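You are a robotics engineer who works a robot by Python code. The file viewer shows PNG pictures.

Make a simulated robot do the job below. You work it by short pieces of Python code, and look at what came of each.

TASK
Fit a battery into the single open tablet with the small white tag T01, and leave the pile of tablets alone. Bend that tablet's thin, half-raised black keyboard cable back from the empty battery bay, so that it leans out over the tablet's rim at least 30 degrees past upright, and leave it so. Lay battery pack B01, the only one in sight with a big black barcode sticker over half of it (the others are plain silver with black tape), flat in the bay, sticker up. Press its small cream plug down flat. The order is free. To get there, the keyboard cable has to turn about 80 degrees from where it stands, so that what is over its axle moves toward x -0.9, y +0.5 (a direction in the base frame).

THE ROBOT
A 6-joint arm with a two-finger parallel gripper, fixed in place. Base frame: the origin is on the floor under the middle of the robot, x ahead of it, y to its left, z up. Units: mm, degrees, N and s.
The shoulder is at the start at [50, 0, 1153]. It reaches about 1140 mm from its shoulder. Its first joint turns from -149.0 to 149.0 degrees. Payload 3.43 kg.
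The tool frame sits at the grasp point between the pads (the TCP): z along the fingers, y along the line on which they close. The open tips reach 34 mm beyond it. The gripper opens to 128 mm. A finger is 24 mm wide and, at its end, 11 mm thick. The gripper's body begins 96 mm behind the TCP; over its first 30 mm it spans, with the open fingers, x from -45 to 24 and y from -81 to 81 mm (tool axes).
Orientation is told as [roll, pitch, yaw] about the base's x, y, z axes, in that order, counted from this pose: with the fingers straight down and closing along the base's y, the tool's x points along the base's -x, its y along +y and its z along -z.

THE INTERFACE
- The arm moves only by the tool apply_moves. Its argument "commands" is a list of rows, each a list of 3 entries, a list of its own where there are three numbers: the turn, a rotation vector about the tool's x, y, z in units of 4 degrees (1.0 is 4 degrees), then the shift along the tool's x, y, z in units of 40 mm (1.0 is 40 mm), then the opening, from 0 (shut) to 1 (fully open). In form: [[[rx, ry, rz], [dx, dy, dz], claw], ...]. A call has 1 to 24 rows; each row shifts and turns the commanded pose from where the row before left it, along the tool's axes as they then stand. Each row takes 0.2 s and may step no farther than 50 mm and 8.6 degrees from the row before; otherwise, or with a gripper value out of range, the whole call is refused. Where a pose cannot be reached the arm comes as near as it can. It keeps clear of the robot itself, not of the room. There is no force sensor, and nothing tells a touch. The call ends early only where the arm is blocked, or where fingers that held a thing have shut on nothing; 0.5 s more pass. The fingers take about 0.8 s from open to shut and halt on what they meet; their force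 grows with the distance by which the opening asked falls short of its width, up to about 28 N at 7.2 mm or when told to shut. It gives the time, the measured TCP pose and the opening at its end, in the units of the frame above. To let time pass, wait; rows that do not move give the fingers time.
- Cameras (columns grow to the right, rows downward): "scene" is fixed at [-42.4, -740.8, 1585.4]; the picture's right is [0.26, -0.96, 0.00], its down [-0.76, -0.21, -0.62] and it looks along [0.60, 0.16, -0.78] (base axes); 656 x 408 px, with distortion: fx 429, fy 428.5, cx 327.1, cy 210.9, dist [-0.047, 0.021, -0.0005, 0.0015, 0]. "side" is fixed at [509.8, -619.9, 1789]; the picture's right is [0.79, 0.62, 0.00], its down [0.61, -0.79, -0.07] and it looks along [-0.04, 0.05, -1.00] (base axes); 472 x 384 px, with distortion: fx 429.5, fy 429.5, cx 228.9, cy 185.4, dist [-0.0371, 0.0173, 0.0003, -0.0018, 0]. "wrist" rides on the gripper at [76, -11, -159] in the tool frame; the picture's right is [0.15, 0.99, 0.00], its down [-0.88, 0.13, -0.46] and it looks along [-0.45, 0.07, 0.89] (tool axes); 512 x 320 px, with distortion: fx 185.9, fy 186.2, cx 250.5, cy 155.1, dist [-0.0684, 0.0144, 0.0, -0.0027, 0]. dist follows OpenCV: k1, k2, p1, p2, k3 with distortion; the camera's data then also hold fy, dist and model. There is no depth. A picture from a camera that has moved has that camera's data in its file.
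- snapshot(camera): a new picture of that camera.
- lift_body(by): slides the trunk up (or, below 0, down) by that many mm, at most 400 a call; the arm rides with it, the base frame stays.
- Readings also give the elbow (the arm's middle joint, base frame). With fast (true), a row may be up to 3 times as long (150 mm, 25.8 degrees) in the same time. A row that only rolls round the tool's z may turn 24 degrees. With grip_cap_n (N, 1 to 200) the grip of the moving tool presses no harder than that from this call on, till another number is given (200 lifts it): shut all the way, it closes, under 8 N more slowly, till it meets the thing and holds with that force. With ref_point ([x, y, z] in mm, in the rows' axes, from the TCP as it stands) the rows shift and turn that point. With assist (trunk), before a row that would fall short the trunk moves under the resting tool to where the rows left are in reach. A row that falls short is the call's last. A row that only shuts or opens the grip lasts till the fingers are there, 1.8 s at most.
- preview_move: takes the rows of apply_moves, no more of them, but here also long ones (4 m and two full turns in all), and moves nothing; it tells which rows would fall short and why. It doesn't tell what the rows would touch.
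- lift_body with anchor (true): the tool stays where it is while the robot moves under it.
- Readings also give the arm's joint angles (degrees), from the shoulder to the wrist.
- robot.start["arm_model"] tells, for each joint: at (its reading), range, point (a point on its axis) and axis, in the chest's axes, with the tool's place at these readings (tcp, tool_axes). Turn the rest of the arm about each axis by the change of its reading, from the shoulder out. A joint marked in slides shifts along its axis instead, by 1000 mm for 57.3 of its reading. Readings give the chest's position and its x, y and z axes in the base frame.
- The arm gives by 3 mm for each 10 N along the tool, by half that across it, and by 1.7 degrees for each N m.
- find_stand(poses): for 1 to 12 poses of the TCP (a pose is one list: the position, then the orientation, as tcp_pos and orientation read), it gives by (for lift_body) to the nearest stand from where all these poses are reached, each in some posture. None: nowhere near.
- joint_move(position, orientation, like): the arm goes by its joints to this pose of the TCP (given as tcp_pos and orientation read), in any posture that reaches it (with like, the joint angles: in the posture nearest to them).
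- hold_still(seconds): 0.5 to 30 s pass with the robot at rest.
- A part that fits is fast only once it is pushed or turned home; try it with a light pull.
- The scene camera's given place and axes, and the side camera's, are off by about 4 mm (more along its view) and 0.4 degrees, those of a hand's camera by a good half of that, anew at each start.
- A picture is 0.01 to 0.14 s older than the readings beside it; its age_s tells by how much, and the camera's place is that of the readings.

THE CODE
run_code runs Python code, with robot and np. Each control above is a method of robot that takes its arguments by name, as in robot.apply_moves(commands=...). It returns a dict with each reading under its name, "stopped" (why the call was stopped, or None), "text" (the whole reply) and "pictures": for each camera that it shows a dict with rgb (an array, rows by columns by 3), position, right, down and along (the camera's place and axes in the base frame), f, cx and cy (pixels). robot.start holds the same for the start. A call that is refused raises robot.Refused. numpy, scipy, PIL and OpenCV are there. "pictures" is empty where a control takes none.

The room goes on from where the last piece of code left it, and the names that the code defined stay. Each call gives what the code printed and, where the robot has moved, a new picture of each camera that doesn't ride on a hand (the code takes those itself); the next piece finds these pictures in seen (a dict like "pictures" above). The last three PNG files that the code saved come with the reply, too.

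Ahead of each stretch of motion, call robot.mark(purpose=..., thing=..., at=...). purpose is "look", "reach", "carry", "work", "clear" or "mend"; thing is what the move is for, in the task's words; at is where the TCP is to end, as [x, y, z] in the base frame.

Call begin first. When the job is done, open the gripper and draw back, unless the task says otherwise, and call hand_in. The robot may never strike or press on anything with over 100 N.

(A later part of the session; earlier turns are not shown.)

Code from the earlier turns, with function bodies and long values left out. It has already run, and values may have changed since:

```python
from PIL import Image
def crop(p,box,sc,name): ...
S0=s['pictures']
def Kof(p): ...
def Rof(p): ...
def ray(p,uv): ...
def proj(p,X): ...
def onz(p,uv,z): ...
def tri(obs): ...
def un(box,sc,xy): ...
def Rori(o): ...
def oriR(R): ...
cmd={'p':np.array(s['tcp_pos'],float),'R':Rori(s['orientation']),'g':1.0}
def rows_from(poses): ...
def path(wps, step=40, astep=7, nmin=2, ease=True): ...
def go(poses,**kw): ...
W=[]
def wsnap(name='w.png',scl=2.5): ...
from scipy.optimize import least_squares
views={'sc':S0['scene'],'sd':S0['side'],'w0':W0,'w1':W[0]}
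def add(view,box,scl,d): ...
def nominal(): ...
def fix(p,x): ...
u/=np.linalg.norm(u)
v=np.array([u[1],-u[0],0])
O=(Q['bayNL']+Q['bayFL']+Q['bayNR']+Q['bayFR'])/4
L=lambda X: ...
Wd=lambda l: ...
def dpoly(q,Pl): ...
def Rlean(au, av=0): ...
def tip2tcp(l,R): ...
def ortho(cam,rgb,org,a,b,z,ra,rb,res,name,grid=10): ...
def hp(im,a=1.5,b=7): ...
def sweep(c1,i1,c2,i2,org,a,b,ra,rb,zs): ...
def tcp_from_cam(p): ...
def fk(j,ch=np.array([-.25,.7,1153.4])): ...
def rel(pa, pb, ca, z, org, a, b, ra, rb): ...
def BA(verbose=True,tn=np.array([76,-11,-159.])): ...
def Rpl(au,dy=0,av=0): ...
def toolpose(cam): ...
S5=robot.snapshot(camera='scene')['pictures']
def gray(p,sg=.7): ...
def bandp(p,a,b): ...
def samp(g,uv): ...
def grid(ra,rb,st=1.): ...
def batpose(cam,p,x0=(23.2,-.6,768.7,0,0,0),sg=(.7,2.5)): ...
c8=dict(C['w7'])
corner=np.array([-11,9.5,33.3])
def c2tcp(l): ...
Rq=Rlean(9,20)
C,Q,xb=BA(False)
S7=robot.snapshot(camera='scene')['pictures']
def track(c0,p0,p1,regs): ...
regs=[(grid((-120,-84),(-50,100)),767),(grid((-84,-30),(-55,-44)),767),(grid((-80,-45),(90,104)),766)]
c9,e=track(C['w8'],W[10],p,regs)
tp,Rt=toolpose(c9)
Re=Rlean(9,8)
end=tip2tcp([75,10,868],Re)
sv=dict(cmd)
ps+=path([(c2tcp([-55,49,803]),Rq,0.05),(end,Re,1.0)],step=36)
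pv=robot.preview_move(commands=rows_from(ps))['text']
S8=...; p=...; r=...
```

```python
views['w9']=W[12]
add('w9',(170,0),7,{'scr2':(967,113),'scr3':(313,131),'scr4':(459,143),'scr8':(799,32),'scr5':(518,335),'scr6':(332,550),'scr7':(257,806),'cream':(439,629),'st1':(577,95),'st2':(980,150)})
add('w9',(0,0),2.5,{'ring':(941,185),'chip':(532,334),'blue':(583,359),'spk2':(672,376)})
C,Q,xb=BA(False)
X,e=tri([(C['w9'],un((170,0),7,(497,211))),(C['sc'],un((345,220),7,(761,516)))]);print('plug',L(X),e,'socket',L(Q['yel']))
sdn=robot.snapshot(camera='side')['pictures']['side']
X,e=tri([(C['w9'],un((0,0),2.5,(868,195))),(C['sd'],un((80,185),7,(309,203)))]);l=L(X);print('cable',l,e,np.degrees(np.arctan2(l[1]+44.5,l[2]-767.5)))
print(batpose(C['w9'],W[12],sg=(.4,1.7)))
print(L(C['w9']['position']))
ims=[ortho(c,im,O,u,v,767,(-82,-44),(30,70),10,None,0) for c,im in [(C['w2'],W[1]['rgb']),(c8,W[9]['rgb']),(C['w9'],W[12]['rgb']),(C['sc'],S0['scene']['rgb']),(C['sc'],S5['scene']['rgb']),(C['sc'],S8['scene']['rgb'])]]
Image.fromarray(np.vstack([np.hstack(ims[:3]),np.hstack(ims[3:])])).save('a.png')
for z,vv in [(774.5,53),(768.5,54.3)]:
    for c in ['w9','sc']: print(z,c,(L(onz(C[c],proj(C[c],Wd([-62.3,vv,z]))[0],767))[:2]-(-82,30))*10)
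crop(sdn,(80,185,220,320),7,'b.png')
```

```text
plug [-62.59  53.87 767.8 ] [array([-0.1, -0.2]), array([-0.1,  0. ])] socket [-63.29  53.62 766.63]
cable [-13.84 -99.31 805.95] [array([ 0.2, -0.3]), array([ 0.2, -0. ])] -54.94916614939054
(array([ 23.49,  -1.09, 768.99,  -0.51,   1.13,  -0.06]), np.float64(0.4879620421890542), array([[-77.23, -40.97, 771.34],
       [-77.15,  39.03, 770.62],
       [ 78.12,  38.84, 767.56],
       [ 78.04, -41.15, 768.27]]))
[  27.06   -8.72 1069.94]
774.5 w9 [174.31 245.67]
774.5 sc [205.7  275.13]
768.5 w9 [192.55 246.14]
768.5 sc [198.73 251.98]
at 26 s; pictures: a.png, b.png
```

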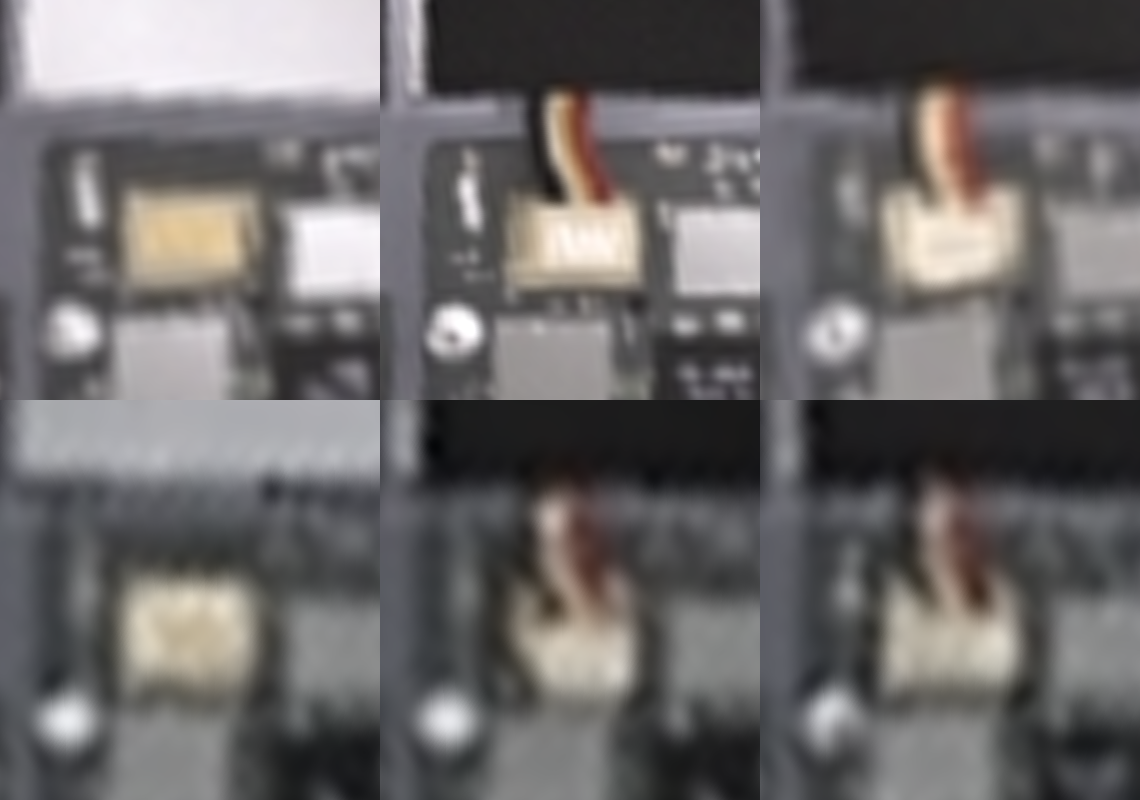

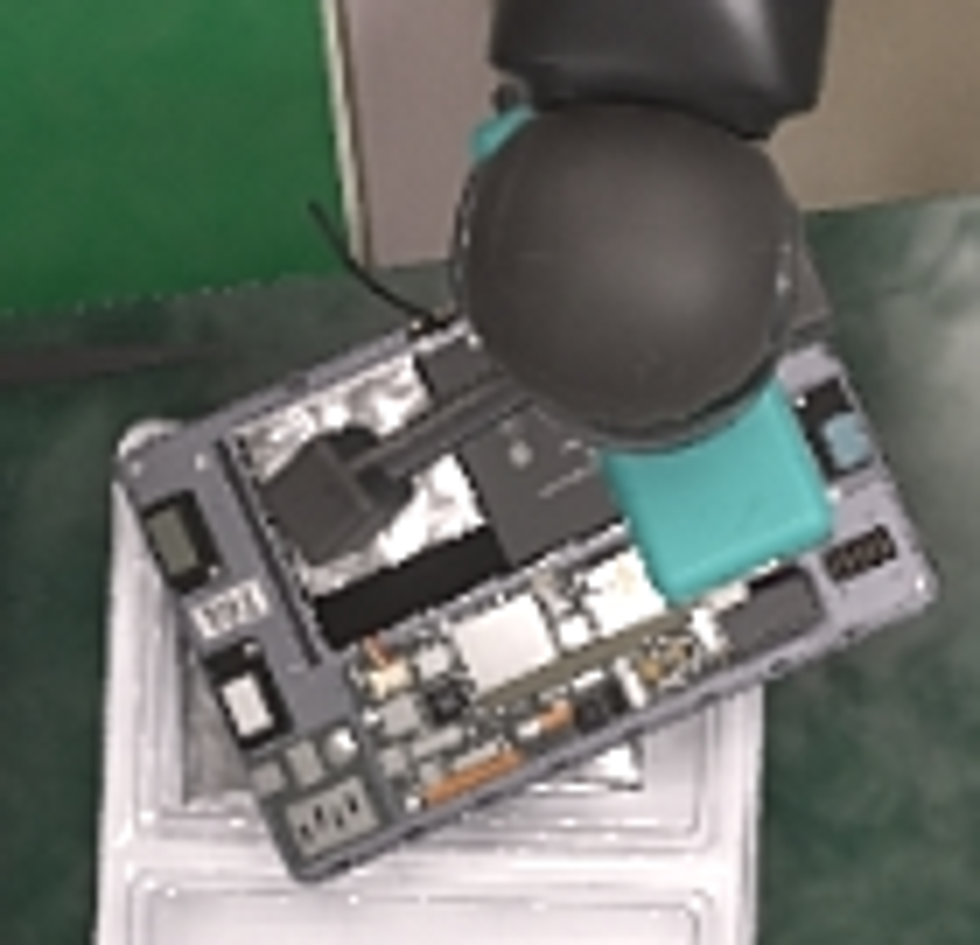

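```python
zs=np.arange(760,778,.25)
for nm,ra,rb in [('plug end',(-75,-35),(12,32)),('logo',(-14,16),(-20,34)),('barcode',(22,82),(-44,-14)),('text',(30,80),(-12,38)),('board',(-55,-10),(44,90))]:
    print(nm,sweep(C['w9'],W[12]['rgb'],C['sc'],S8['scene']['rgb'],O,u,v,ra,rb,zs),sweep(c8,W[9]['rgb'],C['sc'],S8['scene']['rgb'],O,u,v,ra,rb,zs))
ims=[ortho(c,im,O,u,v,767.5,(-95,95),(-55,62),3.5,None,0) for c,im in [(C['sc'],S5['scene']['rgb']),(C['sc'],S8['scene']['rgb']),(c8,W[9]['rgb']),(C['w9'],W[12]['rgb'])]]
Image.fromarray(np.vstack([np.hstack(ims[:2]),np.hstack(ims[2:])])).save('a.png')
```

```text
plug end (np.float64(766.25), np.float64(0.99)) (np.float64(766.75), np.float64(0.97))
logo (np.float64(767.25), np.float64(0.94)) (np.float64(766.5), np.float64(0.89))
barcode (np.float64(767.25), np.float64(0.98)) (np.float64(767.25), np.float64(0.95))
text (np.float64(767.25), np.float64(0.93)) (np.float64(766.75), np.float64(0.92))
board (np.float64(765.75), np.float64(0.96)) (np.float64(765.0), np.float64(0.93))
at 26 s; pictures: a.png
```

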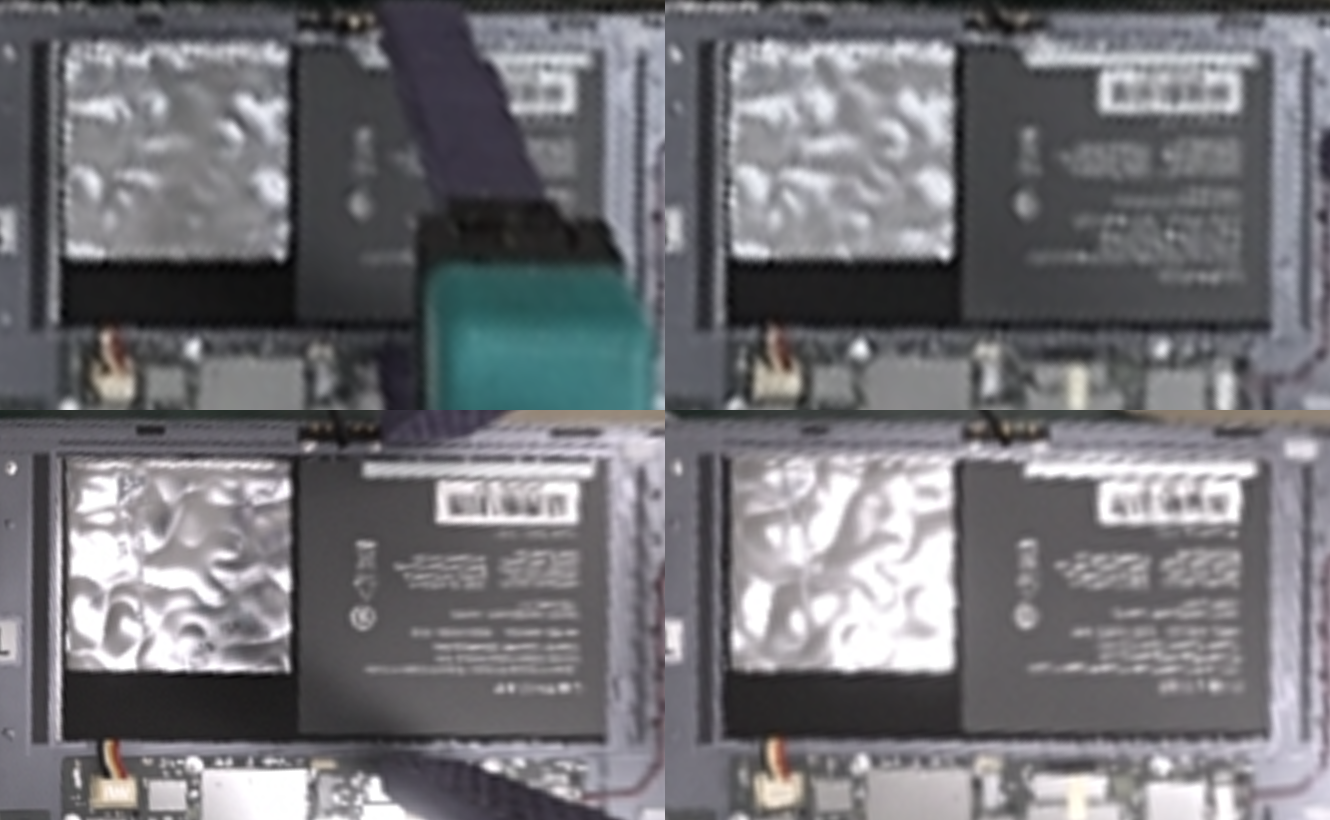

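Request:
hand_in()

```text
Handed in.
```

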